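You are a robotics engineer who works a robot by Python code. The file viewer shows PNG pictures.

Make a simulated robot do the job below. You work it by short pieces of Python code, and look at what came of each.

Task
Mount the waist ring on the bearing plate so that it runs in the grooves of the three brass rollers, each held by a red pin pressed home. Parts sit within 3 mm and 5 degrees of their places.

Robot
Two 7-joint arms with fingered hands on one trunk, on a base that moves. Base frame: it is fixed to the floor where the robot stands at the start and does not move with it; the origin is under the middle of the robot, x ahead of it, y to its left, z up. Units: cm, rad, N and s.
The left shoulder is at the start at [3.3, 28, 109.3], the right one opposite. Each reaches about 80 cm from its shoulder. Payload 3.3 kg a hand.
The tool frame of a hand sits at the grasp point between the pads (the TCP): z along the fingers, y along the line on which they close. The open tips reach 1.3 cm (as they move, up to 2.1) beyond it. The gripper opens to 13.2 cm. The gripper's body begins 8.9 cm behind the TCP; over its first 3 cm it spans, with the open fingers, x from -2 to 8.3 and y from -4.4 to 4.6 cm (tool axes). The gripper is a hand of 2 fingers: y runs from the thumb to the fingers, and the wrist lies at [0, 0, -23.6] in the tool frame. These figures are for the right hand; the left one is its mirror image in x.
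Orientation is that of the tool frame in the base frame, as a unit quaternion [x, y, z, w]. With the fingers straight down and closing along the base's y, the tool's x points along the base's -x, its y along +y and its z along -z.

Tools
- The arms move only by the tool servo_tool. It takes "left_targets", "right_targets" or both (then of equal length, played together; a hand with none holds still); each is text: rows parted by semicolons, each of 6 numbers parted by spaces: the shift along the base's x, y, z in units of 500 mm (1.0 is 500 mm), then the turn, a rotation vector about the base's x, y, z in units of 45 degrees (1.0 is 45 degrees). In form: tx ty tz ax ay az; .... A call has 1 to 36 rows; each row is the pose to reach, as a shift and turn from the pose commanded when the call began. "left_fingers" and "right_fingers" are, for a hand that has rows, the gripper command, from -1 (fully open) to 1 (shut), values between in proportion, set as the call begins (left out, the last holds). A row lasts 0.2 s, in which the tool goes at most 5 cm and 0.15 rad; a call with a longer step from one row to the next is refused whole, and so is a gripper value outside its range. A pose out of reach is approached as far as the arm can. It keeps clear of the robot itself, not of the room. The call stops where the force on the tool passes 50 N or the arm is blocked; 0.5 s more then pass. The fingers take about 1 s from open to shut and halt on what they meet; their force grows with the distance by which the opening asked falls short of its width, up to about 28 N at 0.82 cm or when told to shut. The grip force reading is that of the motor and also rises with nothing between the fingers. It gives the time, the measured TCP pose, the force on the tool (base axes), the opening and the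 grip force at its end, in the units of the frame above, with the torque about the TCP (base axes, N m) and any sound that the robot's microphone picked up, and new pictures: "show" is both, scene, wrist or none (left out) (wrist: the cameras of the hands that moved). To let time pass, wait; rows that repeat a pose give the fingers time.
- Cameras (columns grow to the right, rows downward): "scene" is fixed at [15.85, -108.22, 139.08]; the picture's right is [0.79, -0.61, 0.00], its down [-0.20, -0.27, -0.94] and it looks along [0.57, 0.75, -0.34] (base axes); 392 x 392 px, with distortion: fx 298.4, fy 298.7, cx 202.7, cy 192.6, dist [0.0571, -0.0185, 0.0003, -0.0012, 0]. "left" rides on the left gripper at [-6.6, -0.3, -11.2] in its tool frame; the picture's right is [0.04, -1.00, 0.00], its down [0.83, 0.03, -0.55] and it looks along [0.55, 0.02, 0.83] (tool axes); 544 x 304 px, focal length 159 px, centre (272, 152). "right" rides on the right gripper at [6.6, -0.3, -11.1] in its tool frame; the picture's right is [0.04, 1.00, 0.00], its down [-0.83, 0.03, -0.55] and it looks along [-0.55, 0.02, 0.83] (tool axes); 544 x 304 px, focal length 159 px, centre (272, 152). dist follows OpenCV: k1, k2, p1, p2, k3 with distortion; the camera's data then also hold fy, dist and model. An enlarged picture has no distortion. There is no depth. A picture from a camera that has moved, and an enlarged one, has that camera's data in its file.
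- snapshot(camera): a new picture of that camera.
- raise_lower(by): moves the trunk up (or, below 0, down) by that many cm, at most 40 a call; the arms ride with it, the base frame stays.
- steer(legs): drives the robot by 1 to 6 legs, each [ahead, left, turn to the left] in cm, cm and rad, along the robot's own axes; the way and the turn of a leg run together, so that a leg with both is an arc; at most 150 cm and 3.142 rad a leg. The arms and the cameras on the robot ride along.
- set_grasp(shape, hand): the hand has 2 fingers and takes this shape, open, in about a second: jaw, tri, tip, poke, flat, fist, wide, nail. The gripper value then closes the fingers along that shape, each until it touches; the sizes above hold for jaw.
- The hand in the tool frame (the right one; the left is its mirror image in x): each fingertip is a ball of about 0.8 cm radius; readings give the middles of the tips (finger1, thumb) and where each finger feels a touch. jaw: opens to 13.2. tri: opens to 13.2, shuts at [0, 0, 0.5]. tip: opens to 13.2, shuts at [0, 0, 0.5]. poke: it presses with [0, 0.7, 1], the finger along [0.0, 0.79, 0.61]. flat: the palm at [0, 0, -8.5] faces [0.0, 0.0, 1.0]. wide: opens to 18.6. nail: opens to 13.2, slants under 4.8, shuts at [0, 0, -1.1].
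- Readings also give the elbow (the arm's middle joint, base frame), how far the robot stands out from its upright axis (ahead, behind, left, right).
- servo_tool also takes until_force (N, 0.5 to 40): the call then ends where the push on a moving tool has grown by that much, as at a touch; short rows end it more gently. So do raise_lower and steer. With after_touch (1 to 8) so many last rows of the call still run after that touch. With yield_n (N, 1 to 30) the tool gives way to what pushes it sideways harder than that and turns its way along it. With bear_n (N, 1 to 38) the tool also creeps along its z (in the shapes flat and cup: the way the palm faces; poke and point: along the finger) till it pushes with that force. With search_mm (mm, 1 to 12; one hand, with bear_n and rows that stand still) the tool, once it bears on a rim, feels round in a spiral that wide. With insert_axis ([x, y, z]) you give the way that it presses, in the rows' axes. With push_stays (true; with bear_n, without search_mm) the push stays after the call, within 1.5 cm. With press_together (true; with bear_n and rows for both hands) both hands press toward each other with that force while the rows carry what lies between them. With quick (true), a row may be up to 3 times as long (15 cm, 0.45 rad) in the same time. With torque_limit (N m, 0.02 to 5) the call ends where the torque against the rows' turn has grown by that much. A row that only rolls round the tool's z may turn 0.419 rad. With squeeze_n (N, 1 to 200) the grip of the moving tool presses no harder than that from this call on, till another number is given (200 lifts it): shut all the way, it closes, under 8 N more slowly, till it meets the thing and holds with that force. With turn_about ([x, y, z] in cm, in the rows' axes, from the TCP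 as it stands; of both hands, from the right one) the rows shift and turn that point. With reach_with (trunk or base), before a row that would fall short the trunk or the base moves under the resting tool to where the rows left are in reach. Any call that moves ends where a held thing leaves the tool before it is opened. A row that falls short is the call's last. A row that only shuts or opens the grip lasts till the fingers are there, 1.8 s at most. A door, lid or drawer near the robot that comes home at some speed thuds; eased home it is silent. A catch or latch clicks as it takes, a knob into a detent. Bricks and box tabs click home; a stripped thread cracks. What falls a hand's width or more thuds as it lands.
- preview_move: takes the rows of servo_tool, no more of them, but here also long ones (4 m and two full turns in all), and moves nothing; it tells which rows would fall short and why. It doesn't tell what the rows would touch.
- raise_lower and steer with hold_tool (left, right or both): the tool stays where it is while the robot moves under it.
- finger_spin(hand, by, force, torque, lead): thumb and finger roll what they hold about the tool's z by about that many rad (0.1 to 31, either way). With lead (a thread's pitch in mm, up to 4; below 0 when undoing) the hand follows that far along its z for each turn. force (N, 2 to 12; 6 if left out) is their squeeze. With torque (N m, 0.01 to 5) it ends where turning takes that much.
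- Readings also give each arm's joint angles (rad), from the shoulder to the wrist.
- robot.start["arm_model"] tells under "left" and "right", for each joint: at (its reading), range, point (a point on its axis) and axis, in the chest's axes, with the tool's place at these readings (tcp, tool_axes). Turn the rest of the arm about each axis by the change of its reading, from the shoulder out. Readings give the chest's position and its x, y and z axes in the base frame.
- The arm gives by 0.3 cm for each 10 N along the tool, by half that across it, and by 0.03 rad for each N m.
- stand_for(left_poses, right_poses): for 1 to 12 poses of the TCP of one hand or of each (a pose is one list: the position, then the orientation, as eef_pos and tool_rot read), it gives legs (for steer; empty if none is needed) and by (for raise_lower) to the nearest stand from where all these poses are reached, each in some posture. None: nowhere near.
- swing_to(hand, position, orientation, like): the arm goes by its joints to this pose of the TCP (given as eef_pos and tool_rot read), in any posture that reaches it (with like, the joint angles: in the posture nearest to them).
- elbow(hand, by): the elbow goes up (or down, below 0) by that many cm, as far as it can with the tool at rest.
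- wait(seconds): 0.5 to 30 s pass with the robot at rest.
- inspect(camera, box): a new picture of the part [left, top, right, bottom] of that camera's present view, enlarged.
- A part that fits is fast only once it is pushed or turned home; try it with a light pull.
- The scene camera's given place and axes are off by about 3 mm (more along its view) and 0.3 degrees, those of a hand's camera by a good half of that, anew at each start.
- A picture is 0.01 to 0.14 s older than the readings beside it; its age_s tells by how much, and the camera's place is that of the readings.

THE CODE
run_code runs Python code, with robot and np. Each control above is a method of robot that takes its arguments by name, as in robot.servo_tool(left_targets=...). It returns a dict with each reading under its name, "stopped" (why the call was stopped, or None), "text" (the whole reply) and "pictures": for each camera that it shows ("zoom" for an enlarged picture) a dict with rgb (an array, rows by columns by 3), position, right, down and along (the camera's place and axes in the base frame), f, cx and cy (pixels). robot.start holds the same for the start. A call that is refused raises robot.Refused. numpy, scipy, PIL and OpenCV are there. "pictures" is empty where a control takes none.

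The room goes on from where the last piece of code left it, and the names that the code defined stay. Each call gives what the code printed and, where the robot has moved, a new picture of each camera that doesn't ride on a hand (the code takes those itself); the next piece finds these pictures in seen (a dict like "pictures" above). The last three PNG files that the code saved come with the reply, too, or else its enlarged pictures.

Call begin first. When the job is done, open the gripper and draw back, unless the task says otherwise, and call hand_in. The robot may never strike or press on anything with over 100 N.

Request:
begin()

```text
The code runs in /workdir/runs/start0.
time_s: 0.0
left_eef_pos: [37.28, 16.88, 108.19]
left_tool_rot: [0.001, 1.0, 0.001, -0.001]
left_contact_force: [0.4, -0.1, 0.0]
left_moment: [-0.01, 0.0, 0.02]
left_width: 13.17
left_grasp_force: 0.1
left_shape: jaw
left_fingertips: [[-0.03, 7.46, 0.47], [0.03, -7.54, 0.45]]
left_joint angles: [2.693, 0.124, -2.133, 1.435, -1.463, 1.075, -2.091]
left_elbow: [18.72, 29.2, 133.81]
right_eef_pos: [23.56, -44.53, 110.51]
right_tool_rot: [0.0, 1.0, 0.0, -0.001]
right_contact_force: [-0.5, -0.3, -0.1]
right_moment: [0.02, 0.03, -0.03]
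right_width: 13.18
right_grasp_force: 0.0
right_shape: jaw
right_fingertips: [[0.0, 7.38, 0.45], [0.0, -7.44, 0.52]]
right_joint angles: [2.782, -0.236, 1.604, 1.843, 1.461, 1.136, 1.484]
right_elbow: [15.58, -23.9, 135.77]
trunk travel left (down, up): [-37.5, 38.6]
robot x, y, heading: [0.16, -0.06, 0.001]
stands out: [46.5, 28.6, 36.2, 52.9]
chest position: [1.62, 0.08, 109.25]
chest axes: [[0.9978, 0.0, -0.0665], [0.0, 1.0, 0.0007], [0.0665, -0.0007, 0.9978]]
at 0 s; pictures: scene
```

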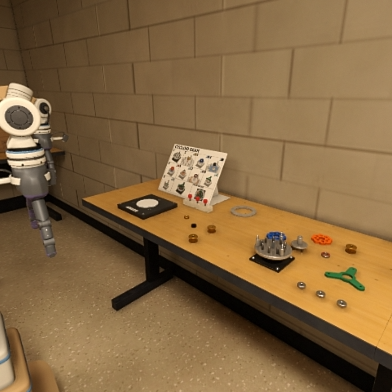

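```python
print(robot.start.keys())
for k,v in robot.start.items():
    if k not in('pictures','text'): print(k,v)
from PIL import Image
def save(p,name):
    Image.fromarray(p['rgb']).save(name)
r=robot.inspect(camera='scene',box=[105,130,265,290]); z=r['pictures']['zoom']; print({k:v for k,v in z.items() if k!='rgb'}, z['rgb'].shape); save(z,'a.png')
r=robot.inspect(camera='scene',box=[155,140,230,215]); z=r['pictures']['zoom']; save(z,'b.png')
r=robot.inspect(camera='scene',box=[235,190,385,340]); z=r['pictures']['zoom']; save(z,'c.png')
```

```text
dict_keys(['stopped', 'text', 'time_s', 'left_eef_pos', 'left_tool_rot', 'left_contact_force', 'left_moment', 'left_width', 'left_grasp_force', 'left_shape', 'left_fingertips', 'left_joint angles', 'left_elbow', 'right_eef_pos', 'right_tool_rot', 'right_contact_force', 'right_moment', 'right_width', 'right_grasp_force', 'right_shape', 'right_fingertips', 'right_joint angles', 'right_elbow', 'trunk travel left (down, up)', 'robot x, y, heading', 'stands out', 'chest position', 'chest axes', 'pictures', 'arm_model'])
stopped None
time_s 0.0
left_eef_pos [37.28, 16.88, 108.19]
left_tool_rot [0.001, 1.0, 0.001, -0.001]
left_contact_force [0.4, -0.1, 0.0]
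left_moment [-0.01, 0.0, 0.02]
left_width 13.17
left_grasp_force 0.1
left_shape jaw
left_fingertips [[-0.03, 7.46, 0.47], [0.03, -7.54, 0.45]]
left_joint angles [2.693, 0.124, -2.133, 1.435, -1.463, 1.075, -2.091]
left_elbow [18.72, 29.2, 133.81]
right_eef_pos [23.56, -44.53, 110.51]
right_tool_rot [0.0, 1.0, 0.0, -0.001]
right_contact_force [-0.5, -0.3, -0.1]
right_moment [0.02, 0.03, -0.03]
right_width 13.18
right_grasp_force 0.0
right_shape jaw
right_fingertips [[0.0, 7.38, 0.45], [0.0, -7.44, 0.52]]
right_joint angles [2.782, -0.236, 1.604, 1.843, 1.461, 1.136, 1.484]
right_elbow [15.58, -23.9, 135.77]
trunk travel left (down, up) [-37.5, 38.6]
robot x, y, heading [0.16, -0.06, 0.001]
stands out [46.5, 28.6, 36.2, 52.9]
chest position [1.62, 0.08, 109.25]
chest axes [[0.9978, 0.0, -0.0665], [0.0, 1.0, 0.0007], [0.0665, -0.0007, 0.9978]]
arm_model {'left': {'at': [2.69304, 0.12409, -2.13332, 1.43466, -1.46189, 1.07442, -2.09073], 'range': [[-1.15192, 2.96706], [-0.40143, 2.56563], [-2.56563, 2.56563], [0.03491, 2.51327], [-1.46608, 1.46608], [-2.00713, 2.00713], [-3.00197, 3.00197]], 'point': [[1.67, 21.49, 0.06], [1.67, 28.1, 0.06], [5.4, 29.18, 7.88], [15.61, 29.34, 25.75], [28.08, 13.88, 28.08], [33.7, 16.97, 25.08], [34.07, 16.97, 19.6]], 'axis': [[0.0, -1.0, 0.0007], [-0.9024, 0.0003, 0.4309], [-0.4276, -0.1244, -0.8954], [0.735, 0.5288, -0.4244], [-0.3522, -0.2371, -0.9054], [-0.4961, 0.8676, -0.0342], [-0.0683, 0.0003, 0.9977]], 'slides': [False, False, False, False, False, False, False], 'tcp': [35.31, 16.96, 1.5], 'tool_axes': [[-0.9977, -0.0006, -0.0683], [-0.0005, 1.0, -0.0004], [0.0683, -0.0003, -0.9977]]}, 'right': {'at': [2.78275, -0.23579, 1.60326, 1.84342, 1.45997, 1.13638, 1.48336], 'range': [[-1.15192, 2.96706], [-0.40143, 2.56563], [-2.56563, 2.56563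], [0.03491, 2.51327], [-1.46608, 1.46608], [-2.00713, 2.00713], [-3.00197, 3.00197]], 'point': [[1.66, -21.34, 0.09], [1.66, -27.95, 0.1], [4.62, -25.9, 8.06], [11.84, -23.88, 27.22], [13.17, -43.76, 28.98], [19.76, -44.33, 26.44], [20.13, -44.33, 20.96]], 'axis': [[0.0, -1.0, 0.0007], [0.9374, -0.0003, -0.3483], [0.3387, 0.2341, 0.9113], [0.9343, 0.0312, -0.3552], [0.3562, -0.0362, 0.9337], [0.0871, 0.9962, 0.0054], [0.0685, -0.0006, -0.9977]], 'slides': [False, False, False, False, False, False, False], 'tcp': [21.38, -44.34, 2.86], 'tool_axes': [[-0.9977, 0.0, -0.0685], [0.0, 1.0, -0.0006], [0.0685, -0.0006, -0.9977]]}}
{'position': array([  15.85, -108.22,  139.08]), 'right': array([ 0.7932, -0.6089,  0.    ]), 'down': array([-0.2043, -0.2661, -0.9421]), 'along': array([ 0.5736,  0.7473, -0.3355]), 'f': 734.8, 'cx': 238.8, 'cy': 153.6, 'age_s': 0.033} (392, 392, 3)
at 0 s; pictures: a.png, b.png, c.png
```

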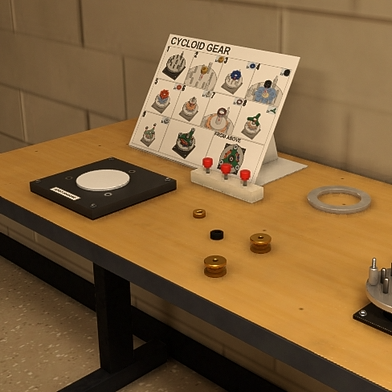

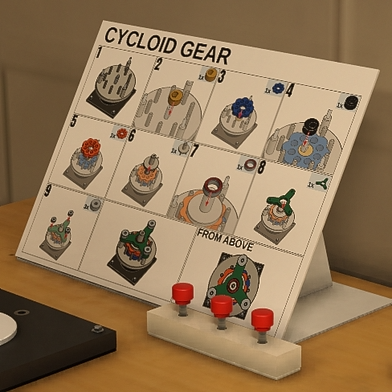

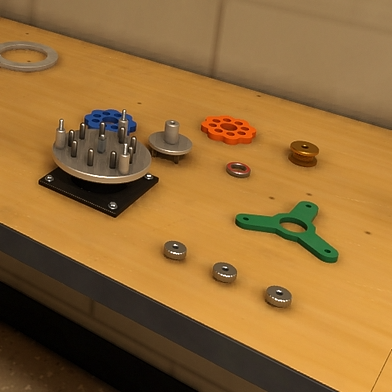

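```python
def zoom(cam,box,name,scale=2):
    r=robot.inspect(camera=cam,box=box); z=r['pictures']['zoom']
    im=Image.fromarray(z['rgb']); 
    if scale!=1: im=im.resize((im.width*scale,im.height*scale),Image.LANCZOS)
    im.save(name); return z
z1=zoom('scene',[115,175,181,241],'a.png')
z2=zoom('scene',[172,186,238,252],'b.png')
z3=zoom('scene',[205,180,271,246],'c.png')
```

```text
at 0 s; pictures: a.png, b.png, c.png
```

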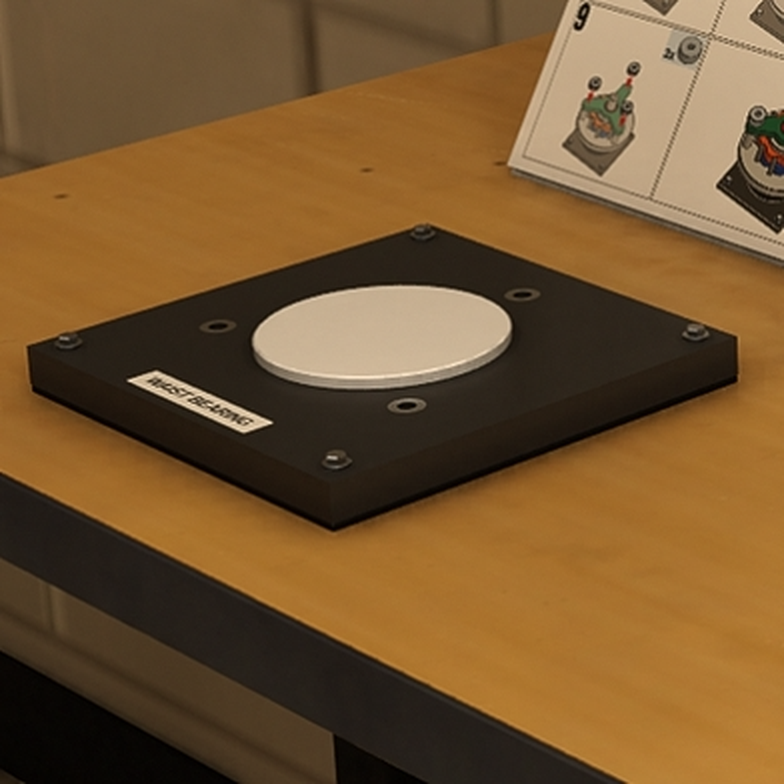

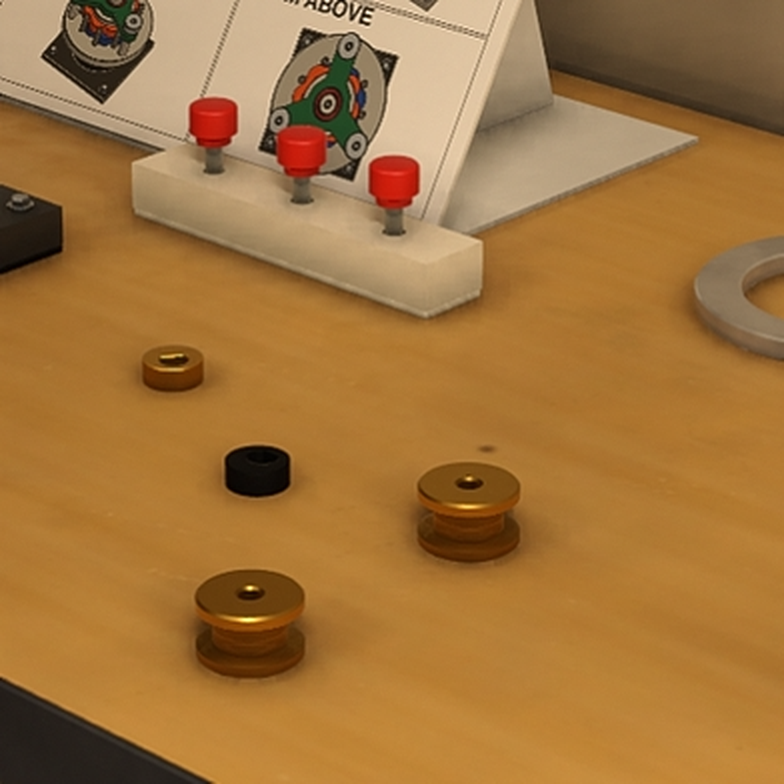

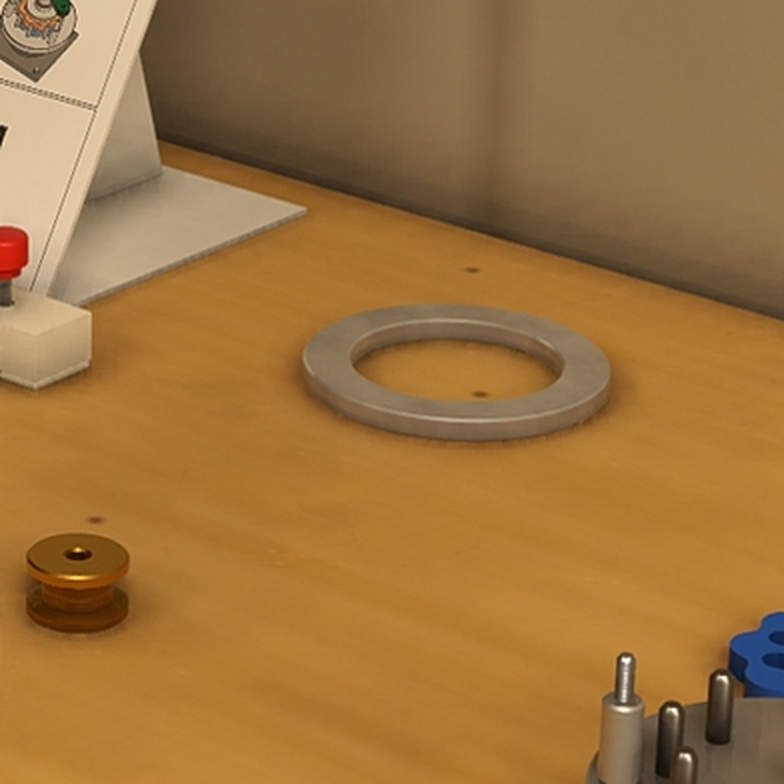

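```python
def snap(cam,name=None,scale=2):
    r=robot.snapshot(camera=cam); p=r['pictures'][cam]
    if name:
        im=Image.fromarray(p['rgb']); im=im.resize((im.width*scale,im.height*scale),Image.LANCZOS); im.save(name)
    return p
pl=snap('left','a.png'); pr=snap('right','b.png'); ps=snap('scene','c.png')
for p in (pl,pr,ps): print({k:v for k,v in p.items() if k!='rgb'})
```

```text
{'position': array([ 43.9 ,  16.64, 119.38]), 'right': array([-3.990e-02, -9.992e-01, -7.000e-04]), 'down': array([-0.8321,  0.0329,  0.5536]), 'along': array([-0.5531,  0.0226, -0.8328]), 'f': 159.0, 'cx': 272.0, 'cy': 152.0, 'age_s': 0.039}
{'position': array([ 16.98, -44.75, 121.8 ]), 'right': array([-0.0403,  0.9992,  0.0034]), 'down': array([0.8322, 0.0317, 0.5536]), 'along': array([ 0.553 ,  0.0251, -0.8328]), 'f': 159.0, 'cx': 272.0, 'cy': 152.0, 'age_s': 0.027}
{'position': array([  15.85, -108.22,  139.08]), 'right': array([ 0.7932, -0.6089,  0.    ]), 'down': array([-0.2043, -0.2661, -0.9421]), 'along': array([ 0.5736,  0.7473, -0.3355]), 'f': 298.4, 'cx': 202.7, 'cy': 192.6, 'fy': 298.7, 'dist': array([ 0.0571, -0.0185,  0.0003, -0.0012,  0.    ]), 'model': 'radial', 'age_s': 0.033}
at 0 s; pictures: a.png, b.png, c.png
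```

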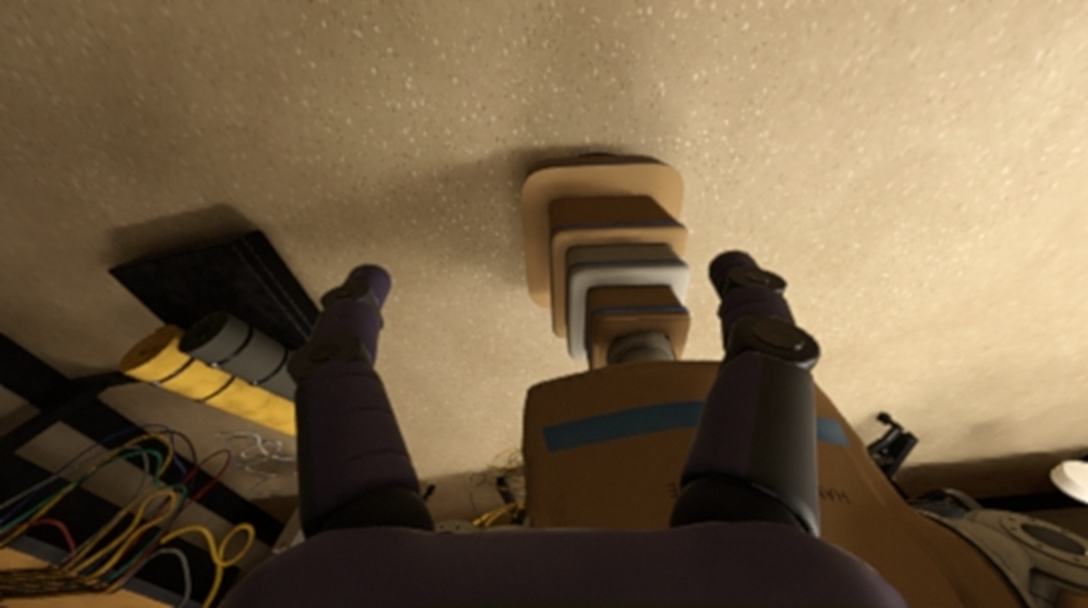

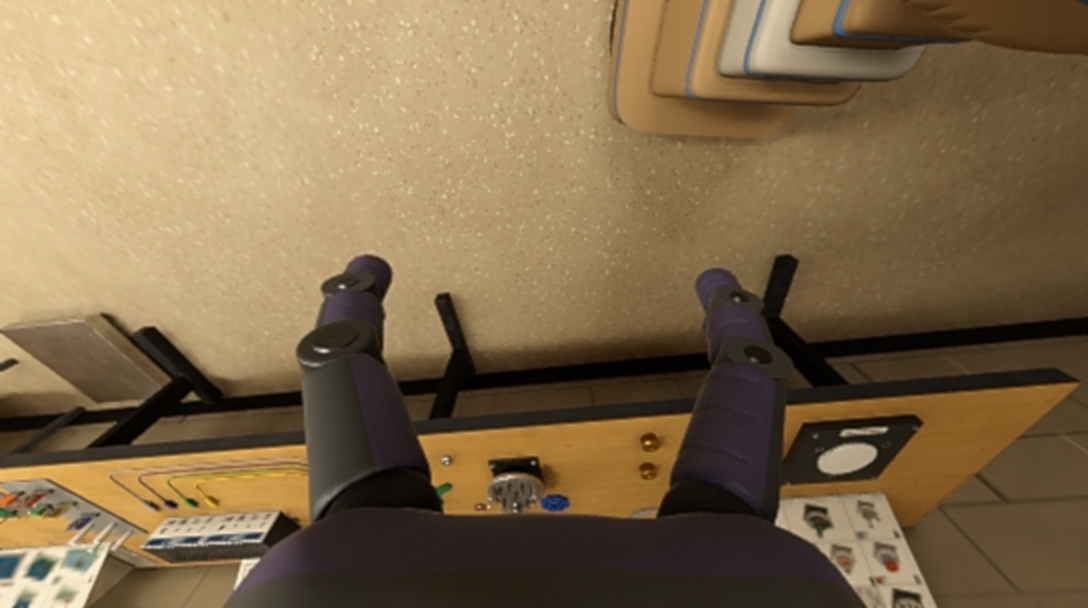

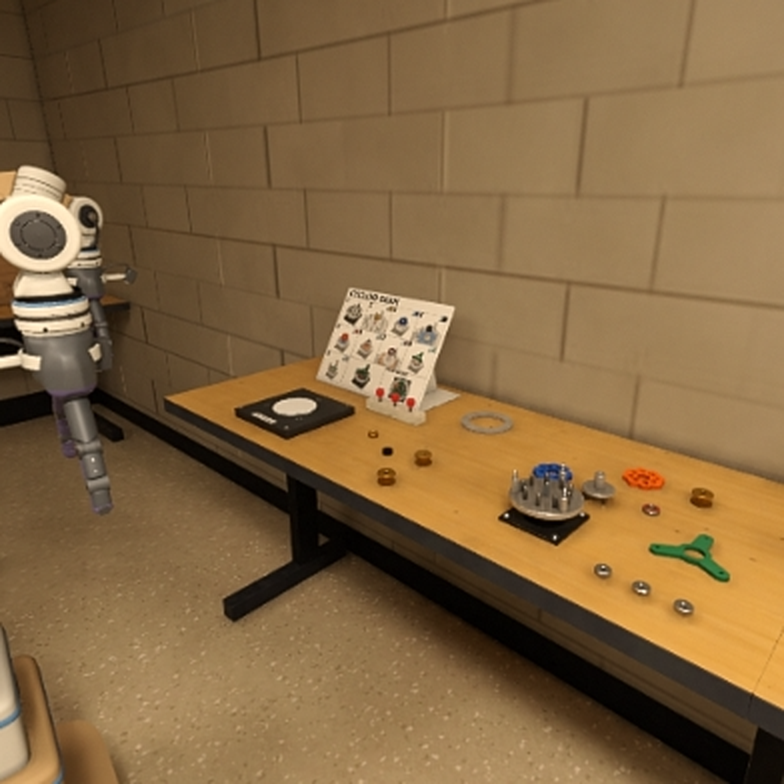

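```python
import cv2
from scipy.spatial.transform import Rotation as Rot
def ray(p,u,v):
    if 'dist' in p:
        K=np.array([[p['f'],0,p['cx']],[0,p.get('fy',p['f']),p['cy']],[0,0,1.]])
        x,y=cv2.undistortPoints(np.array([[[u,v]]],float),K,np.array(p['dist']))[0,0]
    else: x,y=(u-p['cx'])/p['f'],(v-p['cy'])/p['f']
    d=np.array(p['along'])+x*np.array(p['right'])+y*np.array(p['down'])
    return np.array(p['position']),d/np.linalg.norm(d)
def onz(p,u,v,z):
    o,d=ray(p,u,v); return o+d*(z-o[2])/d[2]
def tri(*obs):
    A=np.zeros((3,3));b=np.zeros(3); rs=[ray(*o) for o in obs]
    for o,d in rs:
        M=np.eye(3)-np.outer(d,d);A+=M;b+=M@o
    X=np.linalg.solve(A,b)
    return X,[float(np.linalg.norm(np.cross(X-o,d)).round(2)) for o,d in rs]
def proj(p,X):
    X=np.atleast_2d(X)-np.array(p['position'])
    z=X@np.array(p['along']);x=X@np.array(p['right'])/z;y=X@np.array(p['down'])/z
    if 'dist' in p:
        k1,k2,p1,p2,k3=p['dist'];r2=x*x+y*y;f=1+k1*r2+k2*r2*r2+k3*r2**3
        x,y=x*f+2*p1*x*y+p2*(r2+2*x*x),y*f+p1*(r2+2*y*y)+2*p2*x*y
    return np.c_[x*p['f']+p['cx'],y*p.get('fy',p['f'])+p['cy']]
np.set_printoptions(precision=2,suppress=True,linewidth=160)
print(tri((ps,147,203),(pr,423.5,229.5)))
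print(tri((ps,193,237),(pr,325,220.5)))
print(tri((ps,211.5,228),(pr,323.5,235)))
print(tri((ps,82,199),(pr,540,191)))
print(tri((ps,301.5,285),(pr,223.5,230.5)))
```

```text
(array([81.28, 24.62, 82.15]), [0.5, 0.5])
(array([ 79.35, -18.93,  80.68]), [0.06, 0.06])
(array([ 90.61, -17.15,  80.76]), [0.02, 0.02])
(array([58.92, 59.97, 79.03]), [0.6, 0.6])
(array([ 88.69, -64.22,  80.4 ]), [0.2, 0.2])
at 0 s; pictures: none, as the robot has not moved
```

```python
for n,(u,v,z) in dict(edgeL=(82,199,79),edgeM=(200,258,79),edgeR=(376,345,79),backL=(160,179,79),backR=(392,241,79),ring=(243.5,211,79.5),roller3=(351,247,81),pin1=(190,196.5,84),pin3=(205.5,201.5,84),gear=(272,260,80),foot=(114,306,0),foot2=(175,272,0),leg=(152,282,4)).items():
    print(n,onz(ps,u,v,z))
for n,(u,v,z) in dict(foot1=(393,129,4),foot2=(222,148,4),foot3=(73,165,4)).items(): print(n,onz(pr,u,v,z))
```

```text
edgeL [58.39 58.35 79.  ]
edgeM [ 73.79 -31.1   79.  ]
edgeR [ 84.72 -88.07  79.  ]
backL [112.25  65.53  79.  ]
backR [144.05 -67.89  79.  ]
ring [117.21 -10.14  79.5 ]
roller3 [122.42 -62.13  81.  ]
pin1 [100.92  13.68  84.  ]
pin3 [102.95   2.93  84.  ]
gear [ 92.66 -49.15  80.  ]
foot [69.27 58.65  0.  ]
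foot2 [122.02  66.15   0.  ]
leg [99.07 60.97  4.  ]
foot1 [69.   56.31  4.  ]
foot2 [ 92.67 -85.03   4.  ]
foot3 [ 116.88 -226.69    4.  ]
at 0 s; pictures: none, as the robot has not moved
```

```python
TH=0.178
U=np.array([np.cos(TH),np.sin(TH),0]);V=np.array([-np.sin(TH),np.cos(TH),0]);Z=np.array([0,0,1.])
def uv(X): X=np.array(X); return np.array([X@U,X@V,X[2]])
def W(u,v,z): return u*U+v*V+z*Z
def Rdown(yaw,tilt=0):
    # fingers down; yaw about z; tilt>0 leans fingers forward (along the yawed +x)
    return Rot.from_euler('z',yaw)*Rot.from_euler('y',-tilt)*Rot.from_quat([0,1,0,0])
for n,P in dict(plate=W(84.4,9.8,82),ring=W(108,-30.7,80),r1=W(74.7,-32.7,80),r3=W(109.4,-82.8,80),pin=W(101.8,-10,84)).items():
    r=robot.stand_for(right_poses=[list(P)+list(Rdown(TH).as_quat())]); print(n,r['text'])
for z in (10,20,30):
    print(z,onz(pl,300,83,z),onz(pl,263,95,z),onz(pl,341,95,z),onz(pr,307,45,z),onz(pr,350,68,z))
zoom('left',[230,50,430,250],'a.png'); zoom('right',[280,0,544,100],'b.png')
```

```text
plate legs: [[37.5, 37.5, 0.0]]
by: 0.0
ring legs: [[60.0, 0.0, 0.0], [0.0, 0.0, 0.262]]
by: 0.0
r1 legs: [[30.0, 7.5, 0.0]]
by: -10.0
r3 legs: [[67.5, -45.0, 0.0], [0.0, 0.0, 0.262]]
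by: 0.0
pin legs: [[52.5, 15.0, 0.0], [0.0, 0.0, 0.262]]
by: 0.0
10 [23.61 -0.45 10.  ] [17.11 23.79 10.  ] [ 15.05 -28.19  10.  ] [ 15.5  -23.99  10.  ] [26.29  4.85 10.  ]
20 [25.47  1.12 20.  ] [19.56 23.13 20.  ] [ 17.68 -24.09  20.  ] [ 15.64 -25.84  20.  ] [25.46  0.42 20.  ]
30 [27.32  2.68 30.  ] [22.01 22.48 30.  ] [ 20.32 -19.99  30.  ] [ 15.77 -27.7   30.  ] [24.63 -4.02 30.  ]
at 0 s; pictures: scene, a.png, b.png
```

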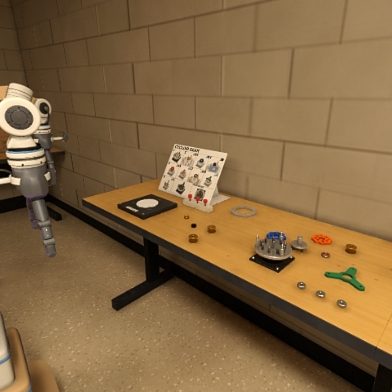

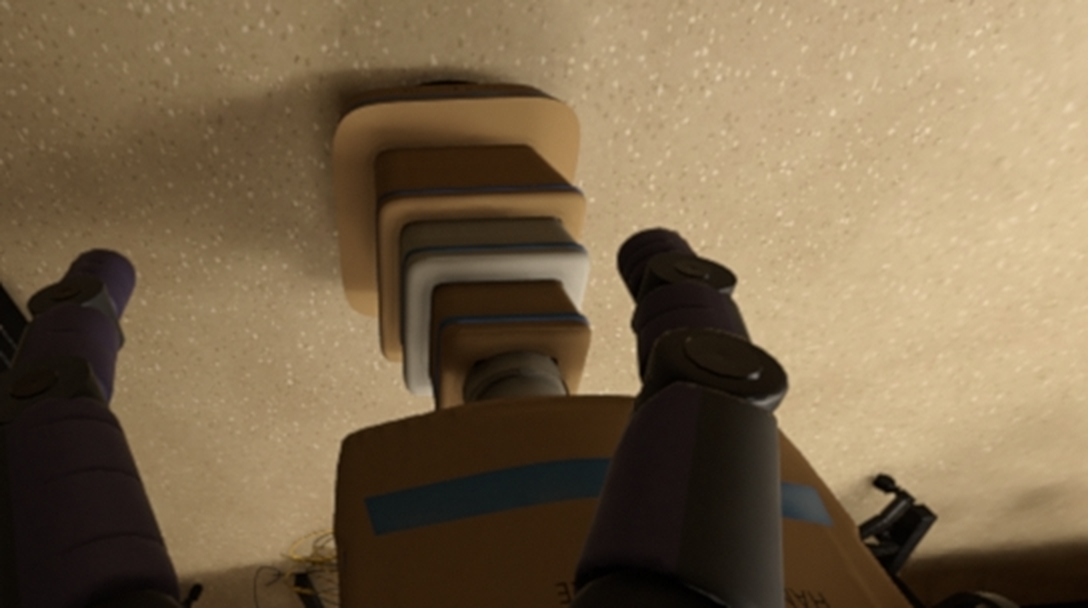

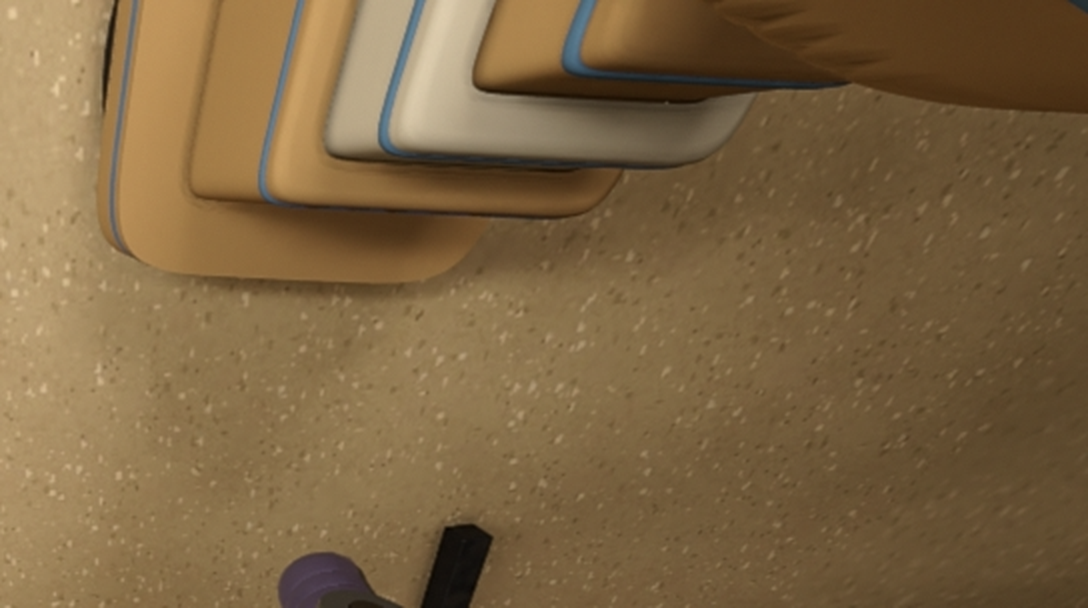

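```python
def xz(a,b):
    (o1,d1),(o2,d2)=ray(*a),ray(*b)
    t=np.linalg.solve(np.array([[d1[0],-d2[0]],[d1[2],-d2[2]]]),(o2-o1)[[0,2]])
    return o1+d1*t[0],o2+d2*t[1]
print('top box',xz((pl,320,156),(pr,450,21.5)))
print('white',xz((pl,315,131),(pr,410,40)))
print('low',xz((pl,310,113),(pr,385,51)))
print('base',xz((pl,300,83),(pr,350,68)))
for z in (80,85,90,95): print(onz(pl,310,181,z), onz(pl,330,205,z))
```

```text
top box (array([10.23,  0.66, 72.32]), array([10.23, -1.66, 72.32]))
white (array([13.45, -0.26, 58.6 ]), array([13.45,  0.33, 58.6 ]))
low (array([16.71, -0.37, 45.9 ]), array([16.71,  1.17, 45.9 ]))
base (array([25.46,  1.11, 19.96]), array([25.46,  0.44, 19.96]))
[ 5.47  5.33 80.  ] [-7.41 -3.45 80.  ]
[10.35  6.77 85.  ] [-0.9 -0.9 85. ]
[15.23  8.2  90.  ] [ 5.62  1.65 90.  ]
[20.11  9.64 95.  ] [12.13  4.2  95.  ]
at 0 s; pictures: none, as the robot has not moved
```

```python
S={}
def upd(r):
    for k,v in r.items():
        if k not in ('pictures','text'): S[k]=v
    return r
upd(robot.start)
r=upd(robot.steer(legs=[[0,0,TH-0.001],[45.5,12,0]])); print(r['text'])
pr=snap('right','a.png'); pl=snap('left','b.png')
```

```text
time_s: 4.2
left_eef_pos: [76.6, 42.84, 108.31]
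left_tool_rot: [-0.088, 0.996, 0.0, -0.003]
left_contact_force: [0.7, -0.3, 0.1]
left_moment: [-0.03, 0.05, 0.02]
left_width: 13.17
left_grasp_force: 0.1
left_shape: jaw
left_fingertips: [[-0.03, 7.46, 0.47], [0.03, -7.54, 0.45]]
left_joint angles: [2.695, 0.124, -2.133, 1.436, -1.464, 1.077, -2.091]
left_elbow: [56.36, 51.86, 133.79]
right_eef_pos: [73.52, -20.01, 110.6]
right_tool_rot: [-0.087, 0.996, -0.001, -0.002]
right_contact_force: [0.1, 0.2, -0.6]
right_moment: [0.01, 0.01, -0.01]
right_width: 13.18
right_grasp_force: 0.0
right_shape: jaw
right_fingertips: [[0.0, 7.38, 0.45], [0.0, -7.44, 0.52]]
right_joint angles: [2.786, -0.236, 1.602, 1.843, 1.463, 1.14, 1.484]
right_elbow: [61.73, -1.6, 135.55]
trunk travel left (down, up): [-37.5, 38.6]
robot x, y, heading: [42.88, 19.99, 0.173]
stands out: [46.6, 31.1, 36.2, 52.9]
chest position: [44.46, 19.88, 109.41]
chest axes: [[0.9826, 0.1727, -0.0682], [-0.173, 0.9849, 0.0005], [0.0672, 0.0113, 0.9977]]
at 4 s; pictures: scene, a.png, b.png
```

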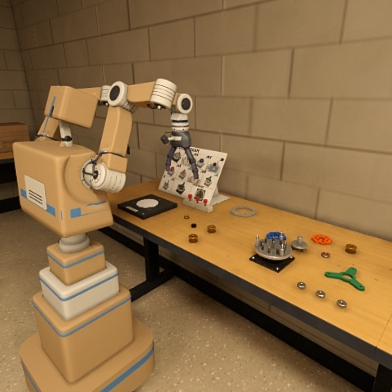

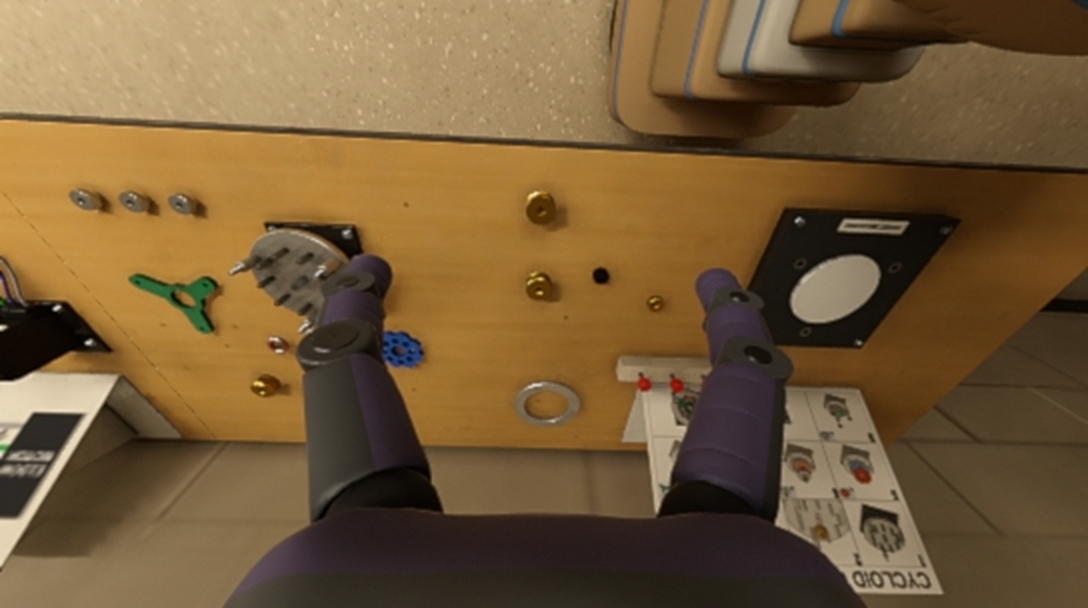

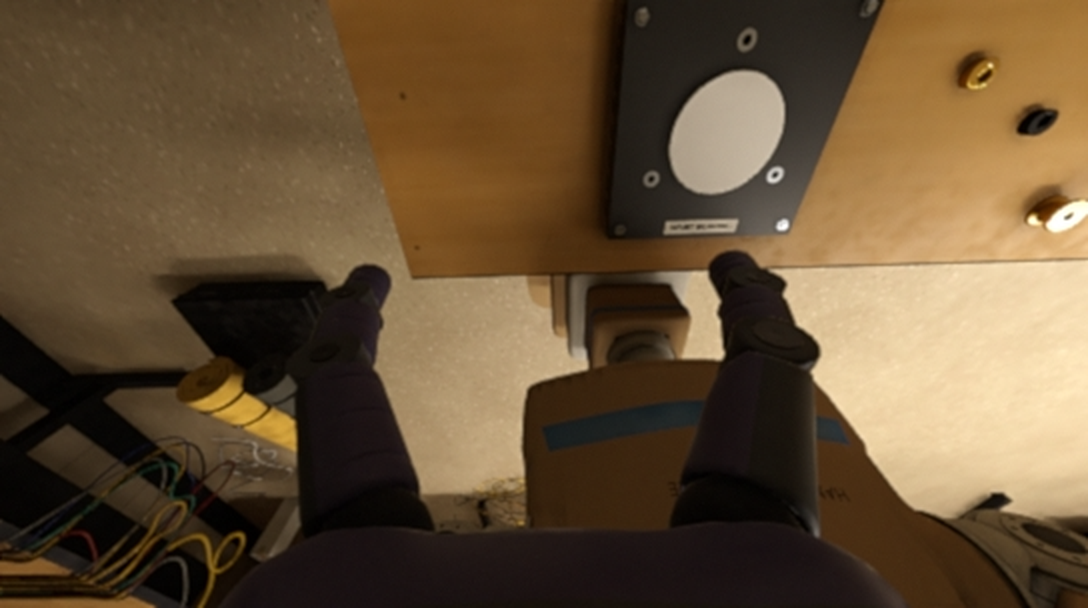

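```python
zl=zoom('left',[260,0,484,125],'a.png'); zr=zoom('right',[340,95,490,179],'b.png')
zr2=zoom('right',[240,130,390,214],'c.png')
for z in (zl,zr,zr2): print({k:v for k,v in z.items() if k!='rgb'},z['rgb'].shape)
```

```text
{'position': array([ 83.11,  43.74, 119.24]), 'right': array([ 0.13, -0.99, -0.  ]), 'down': array([-0.82, -0.11,  0.56]), 'along': array([-0.55, -0.07, -0.83]), 'f': 386.2, 'cx': 29.1, 'cy': 369.1, 'age_s': 0.046} (304, 544, 3)
{'position': array([ 67.27, -21.39, 121.71]), 'right': array([-0.21,  0.98,  0.  ]), 'down': array([0.82, 0.18, 0.55]), 'along': array([ 0.54,  0.12, -0.83]), 'f': 575.6, 'cx': -245.5, 'cy': 206.3, 'age_s': 0.034} (304, 544, 3)
{'position': array([ 67.27, -21.39, 121.71]), 'right': array([-0.21,  0.98,  0.  ]), 'down': array([0.82, 0.18, 0.55]), 'along': array([ 0.54,  0.12, -0.83]), 'f': 575.6, 'cx': 116.4, 'cy': 79.6, 'age_s': 0.034} (304, 544, 3)
at 4 s; pictures: a.png, b.png, c.png
```

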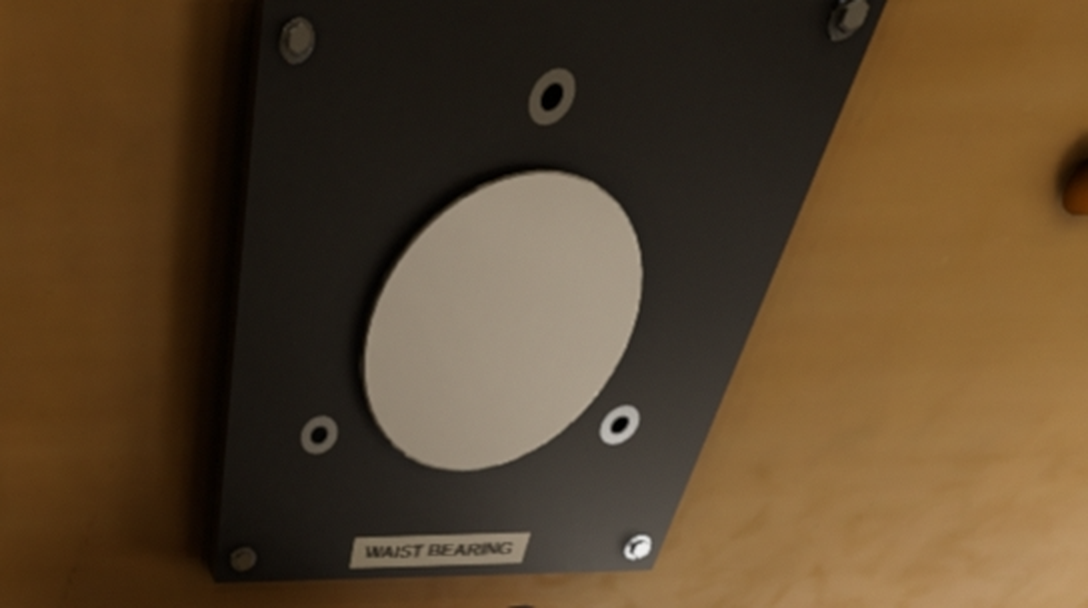

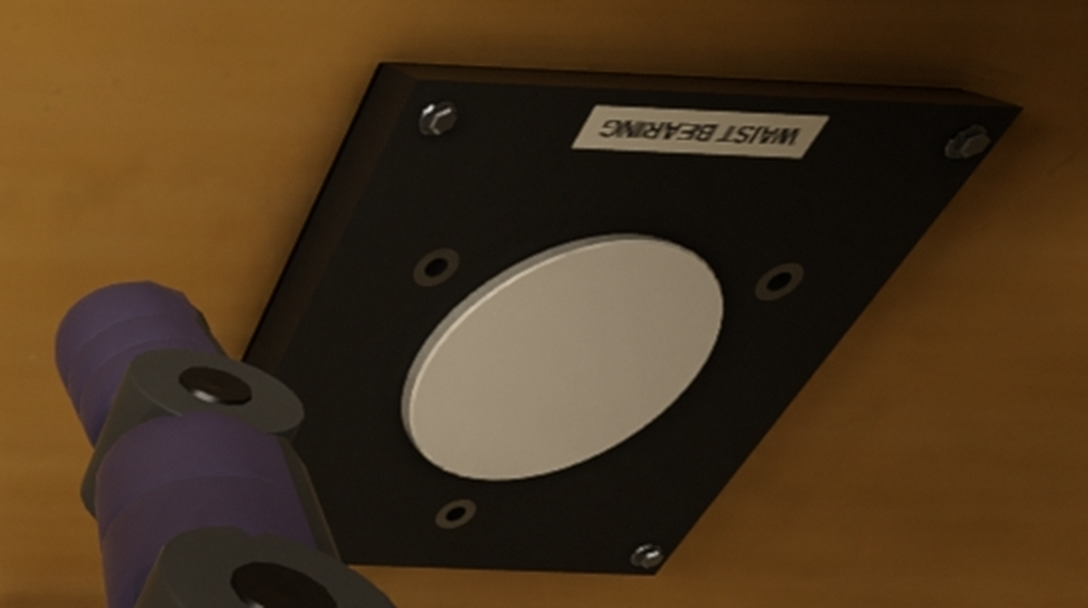

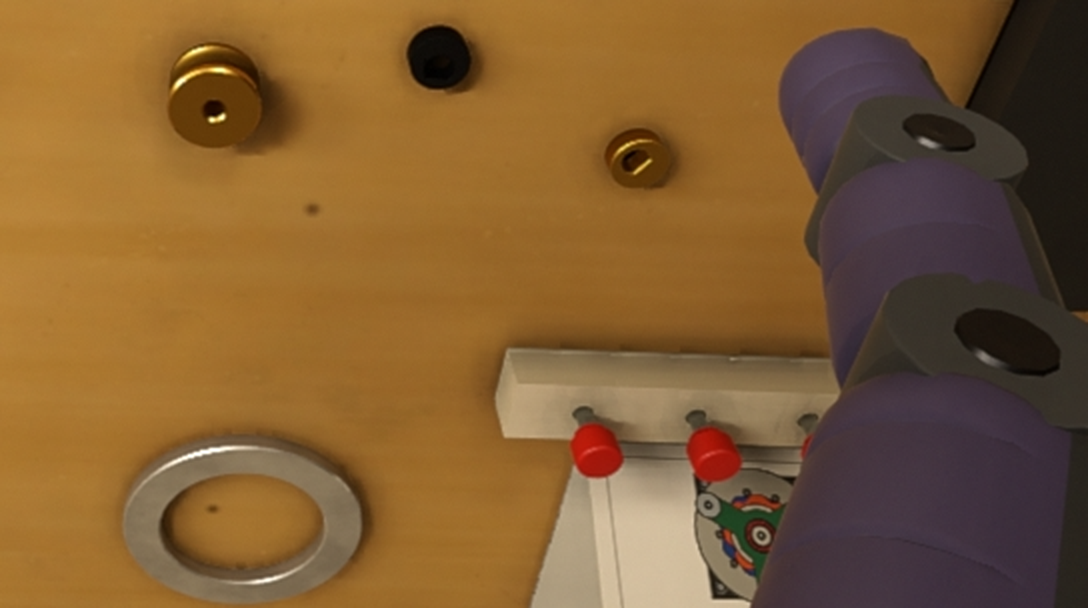

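```python
H={}
for n,(a,b,c) in dict(A=((319,435),(779,281),(217,326)),B=((620,424),(436,267),(406,405)),C=((552,96),(455,514),(522,294))).items():
    X,e=tri((zl,a[0]/2,a[1]/2),(zr,b[0]/2,b[1]/2)); X2,e2=tri((zl,a[0]/2,a[1]/2),(zr,b[0]/2,b[1]/2),(z1,c[0]/2,c[1]/2))
    H[n]=X; print(n,uv(X),e,uv(X2),e2)
C0=sum(H.values())/3; print('centre',uv(C0),[np.linalg.norm(h-C0) for h in H.values()])
print('roller2 top',[uv(x) if i==0 else x for i,x in enumerate(tri((zr2,214/2,111/2),(z2,469/2,482/2)))])
print('pin3 top',[uv(x) if i==0 else x for i,x in enumerate(tri((zr2,599/2,458/2),(z2,394/2,166/2)))])
print('pin3 hole',[uv(x) if i==0 else x for i,x in enumerate(tri((zr2,583/2,413/2),(z2,394/2,232/2)))])
print('pin2 top',[uv(x) if i==0 else x for i,x in enumerate(tri((zr2,717/2,462/2),(z2,301/2,135/2)))])
print('spot',[uv(x) if i==0 else x for i,x in enumerate(tri((zr2,312/2,209/2),(z2,487/2,448/2)))])
print('spot',[uv(x) if i==0 else x for i,x in enumerate(tri((zr2,212/2,509/2),(z3,480/2,394/2)))])
for z in (79.5,80):
  print(uv(onz(zr2,124/2,523/2,z)),uv(onz(zr2,361/2,520/2,z)),uv(onz(zr2,160/2,523/2,z)),uv(onz(zr2,325/2,520/2,z)))
```

```text
A [80.81 16.75 81.96] [0.03, 0.03] [80.73 16.74 81.52] [0.13, 0.38, 0.37]
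B [80.69  3.16 82.04] [0.05, 0.05] [80.6   3.1  81.63] [0.2, 0.35, 0.39]
C [92.53  9.83 81.98] [0.08, 0.08] [92.51  9.8  81.54] [0.23, 0.36, 0.42]
centre [84.67  9.91 81.99] [np.float64(7.851589987067691), np.float64(7.842284668385819), np.float64(7.8517546785206)]
roller2 top [array([ 86.59, -32.69,  81.28]), [0.15, 0.15]]
pin3 top [array([103.17, -14.09,  84.24]), [0.13, 0.13]]
pin3 hole [array([103.39, -13.97,  81.09]), [0.18, 0.18]]
pin2 top [array([103.34,  -8.42,  84.18]), [0.12, 0.12]]
spot [array([ 93.11, -28.04,  78.87]), [0.15, 0.15]]
spot [array([113.66, -32.05,  78.89]), [0.26, 0.26]]
[114.63 -36.99  79.5 ] [113.92 -23.87  79.5 ] [114.56 -35.    79.5 ] [113.99 -25.87  79.5 ]
[114.01 -36.95  80.  ] [113.31 -23.98  80.  ] [113.94 -34.97  80.  ] [113.38 -25.95  80.  ]
at 4 s; pictures: none, as the robot has not moved
```

```python
def pos(h): return np.array(S[h+'_eef_pos'],float)
def rot(h): return Rot.from_quat(S[h+'_tool_rot'])
def rows_to(h,P,R=None,step=3.5,astep=0.11,hold=0,n=None,P0=None,R0=None):
    P0=pos(h) if P0 is None else P0; R0=rot(h) if R0 is None else R0
    d=np.array(P,float)-P0; w=np.zeros(3) if R is None else (R*R0.inv()).as_rotvec()
    if n is None: n=max(1,int(np.ceil(max(np.linalg.norm(d)/step,np.linalg.norm(w)/astep))))
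    rs=[np.r_[d*k/n/50,w*k/n/(np.pi/4)] for k in range(1,n+1)]
    return rs+[rs[-1]]*hold
def fmt(rs): return '; '.join(' '.join('%.6f'%x for x in r) for r in rs)
def st(h,r=None):
    R=rot(h); e=(R*Rot.from_quat([0,1,0,0]).inv()).as_euler('ZYX')
    f=np.array(S[h+'_contact_force'])
    print(h,'uvz',uv(pos(h)),'yaw-TH,pitch,roll',np.round([e[0]-TH,e[1],e[2]],3).tolist(),'F',uv(f),'w',S[h+'_width'],'g',S[h+'_grasp_force'],'stop:',S.get('stopped'))
    if r is not None:
        std=('time_s','left_','right_','trunk travel','robot x','stands out','chest ')
        for l in r['text'].split('\n'):
            if not l.startswith(std) or 'touch' in l: print('   ',l)
def move(h,P,R=None,g=None,step=3.5,astep=0.11,hold=0,n=None,quiet=False,**kw):
    a={h+'_targets':fmt(rows_to(h,P,R,step,astep,hold,n))}
    if g is not None: a[h+'_fingers']=g
    r=upd(robot.servo_tool(**a,**kw))
    if not quiet or r['stopped']: st(h,r)
    return r
def rel(h,d,w=None,**kw):
    return move(h,pos(h)+W(*d),None if w is None else Rot.from_rotvec(w)*rot(h),**kw)
def grip(h,g,n=3,**kw):
    r=upd(robot.servo_tool(**{h+'_targets':fmt([np.zeros(6)]*n),h+'_fingers':g},**kw)); st(h,r); return r
def prev(h,P,R=None):
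    r=robot.preview_move(**{h+'_targets':fmt(rows_to(h,P,R))}); print(r['text']); return r
r=grip('right',0.6); print(S['right_fingertips'])
zoom('right',[172,80,372,192],'a.png')
zoom('scene',[150,120,215,185],'b.png')
r=grip('right',0.4); print(S['right_fingertips'])
r=grip('right',0.8); print(S['right_fingertips'])
zoom('right',[172,80,372,192],'c.png')
```

```text
right uvz [ 68.69 -32.68 110.68] yaw-TH,pitch,roll [-0.004, 0.002, -0.002] F [-0.62  0.52  0.1 ] w 2.52 g 0.0 stop: None
    right joints allow a turn about the tool's z of: [1.571, -4.363]
[[0.02, 2.17, 0.56], [0.06, -2.07, 0.49]]
right uvz [ 68.72 -32.61 110.69] yaw-TH,pitch,roll [-0.004, 0.002, -0.002] F [ 0.19  0.47 -0.6 ] w 3.9 g 0.1 stop: None
    right joints allow a turn about the tool's z of: [1.571, -4.363]
[[-0.01, 2.85, 0.55], [-0.06, -2.8, 0.5]]
right uvz [ 68.72 -32.61 110.69] yaw-TH,pitch,roll [-0.004, 0.002, -0.002] F [-0.13 -0.18 -0.5 ] w 1.35 g 0.1 stop: None
    right joints allow a turn about the tool's z of: [1.571, -4.363]
[[0.01, 1.43, 0.47], [0.03, -1.55, 0.46]]
at 10 s; pictures: scene, a.png, b.png, c.png
```

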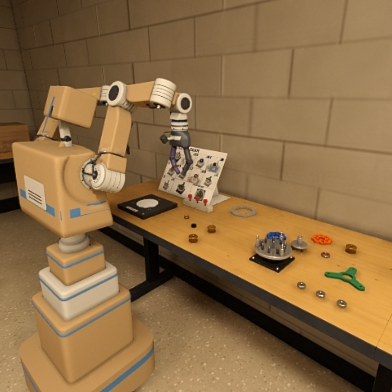

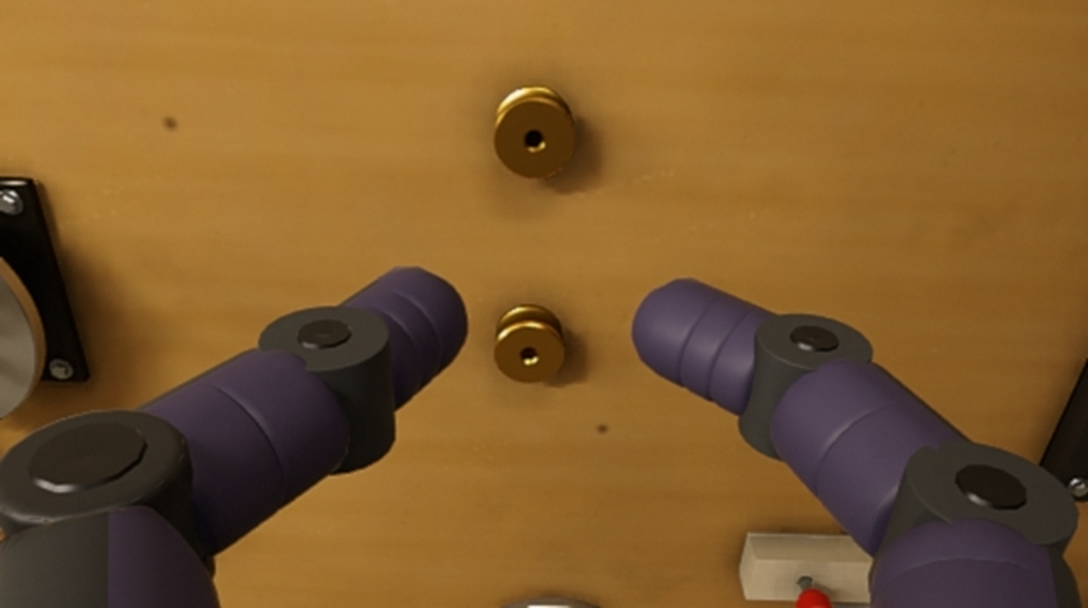

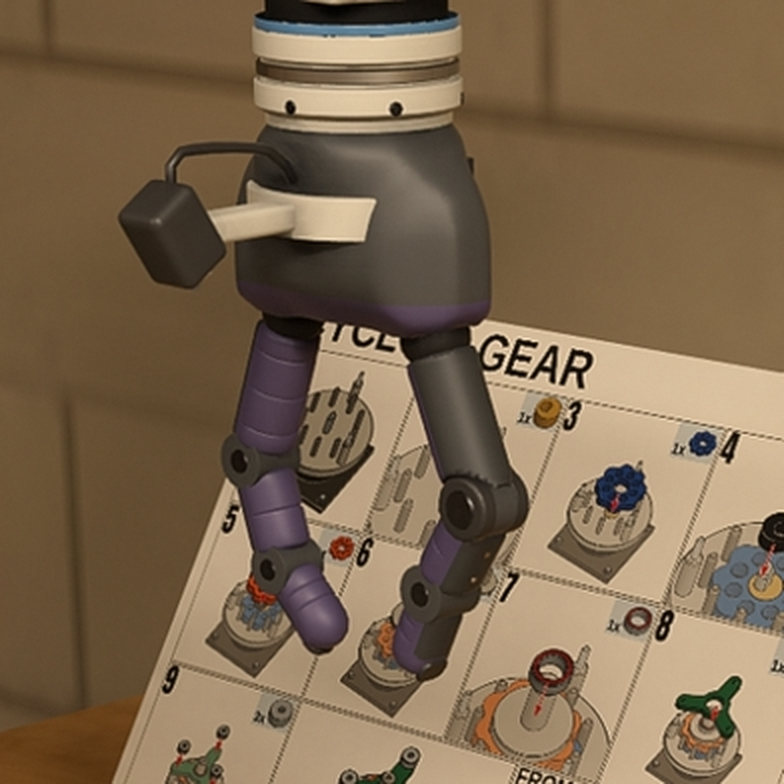

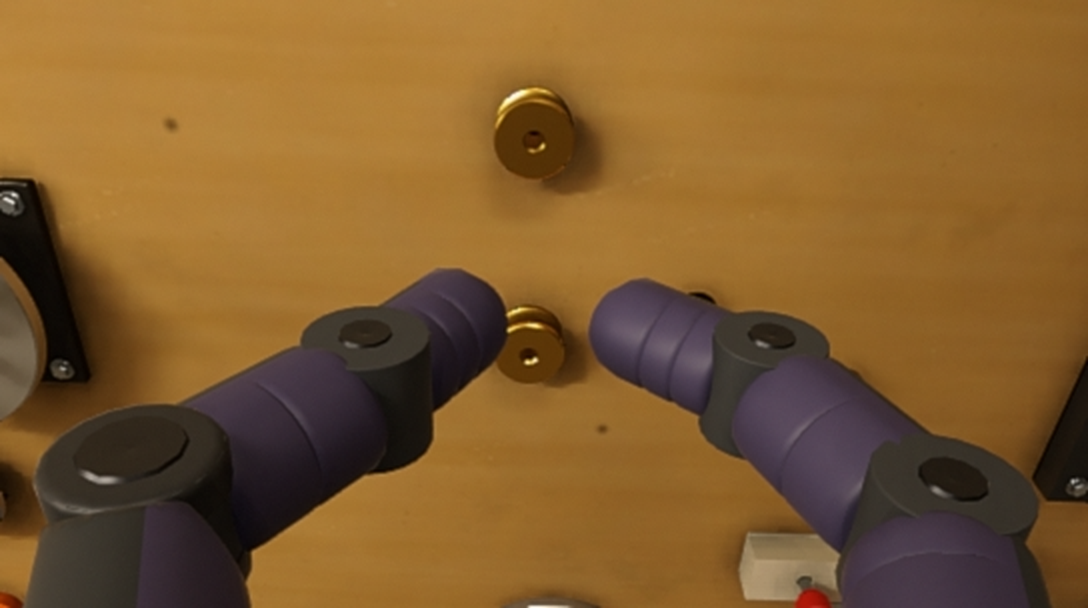

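```python
prev('left',W(76,48,108),Rdown(TH))
prev('right',W(82,10,94),Rdown(TH))
move('left',W(76,48,108),Rdown(TH))
move('right',W(80,-5,100),Rdown(TH),g=-1)
move('right',W(84,10,93),Rdown(TH))
print(S['right_joint angles'],S['right_elbow'],S['chest position'])
p=snap('right','a.png')
```

```text
left hand would fall short: row 5, 6 (row 5: joint 1, 5 at its end (1 is at the shoulder); short by 0.9 cm and 0.0 rad; another posture of the arm reaches the last pose; with reach_with the robot looks for a place from which the rows are in reach)
left fingertips at the last pose, as now bent (base frame): [[64.9, 68.1, 107.5], [67.5, 53.4, 107.5]]
right hand would fall short: row 2, 3, 4, 5, 6, 7, 8, 9, 10, 11, 12, 13, 14 (row 2: the arm would meet the robot's body; short by 1.6 cm and 0.0 rad; another posture of the arm reaches the last pose; with reach_with the robot looks for a place from which the rows are in reach)
right fingertips at the last pose, as now bent (base frame): [[78.7, 25.7, 93.5], [79.2, 22.8, 93.5]]
left uvz [ 77.41  43.96 108.01] yaw-TH,pitch,roll [-0.002, 0.004, 0.0] F [ 0.57 -0.2  -0.5 ] w 13.17 g 0.2 stop: None
    left hand out of reach, approached as far as the arm can: row 5 (row 5: joint 1, 5 at its end (1 is at the shoulder); short by 0.9 cm and 0.0 rad)
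    left joints allow a turn about the tool's z of: [0.698, -5.236]
right uvz [ 70.78 -27.43 108.74] yaw-TH,pitch,roll [-0.006, 0.004, -0.004] F [-0.64 -0.19  0.2 ] w 12.55 g 0.0 stop: None
    right hand out of reach, approached as far as the arm can: row 2 (row 2: the arm would meet the robot's body; short by 0.5 cm and 0.0 rad)
    right joints allow a turn about the tool's z of: [1.396, 0.0]
right uvz [ 70.76 -27.43 108.77] yaw-TH,pitch,roll [-0.004, 0.002, -0.004] F [-0.14  0.94  0.3 ] w 13.11 g 0.0 stop: None
    right hand out of reach, approached as far as the arm can: row 1 (row 1: the arm would meet the robot's body; short by 3.2 cm and 0.0 rad)
    right joints allow a turn about the tool's z of: [1.396, -0.175]
[2.843, -0.384, 1.805, 1.981, 1.325, 1.115, 1.538] [59.89, 2.78, 135.21] [44.16, 20.07, 109.26]
at 14 s; pictures: scene, a.png
```

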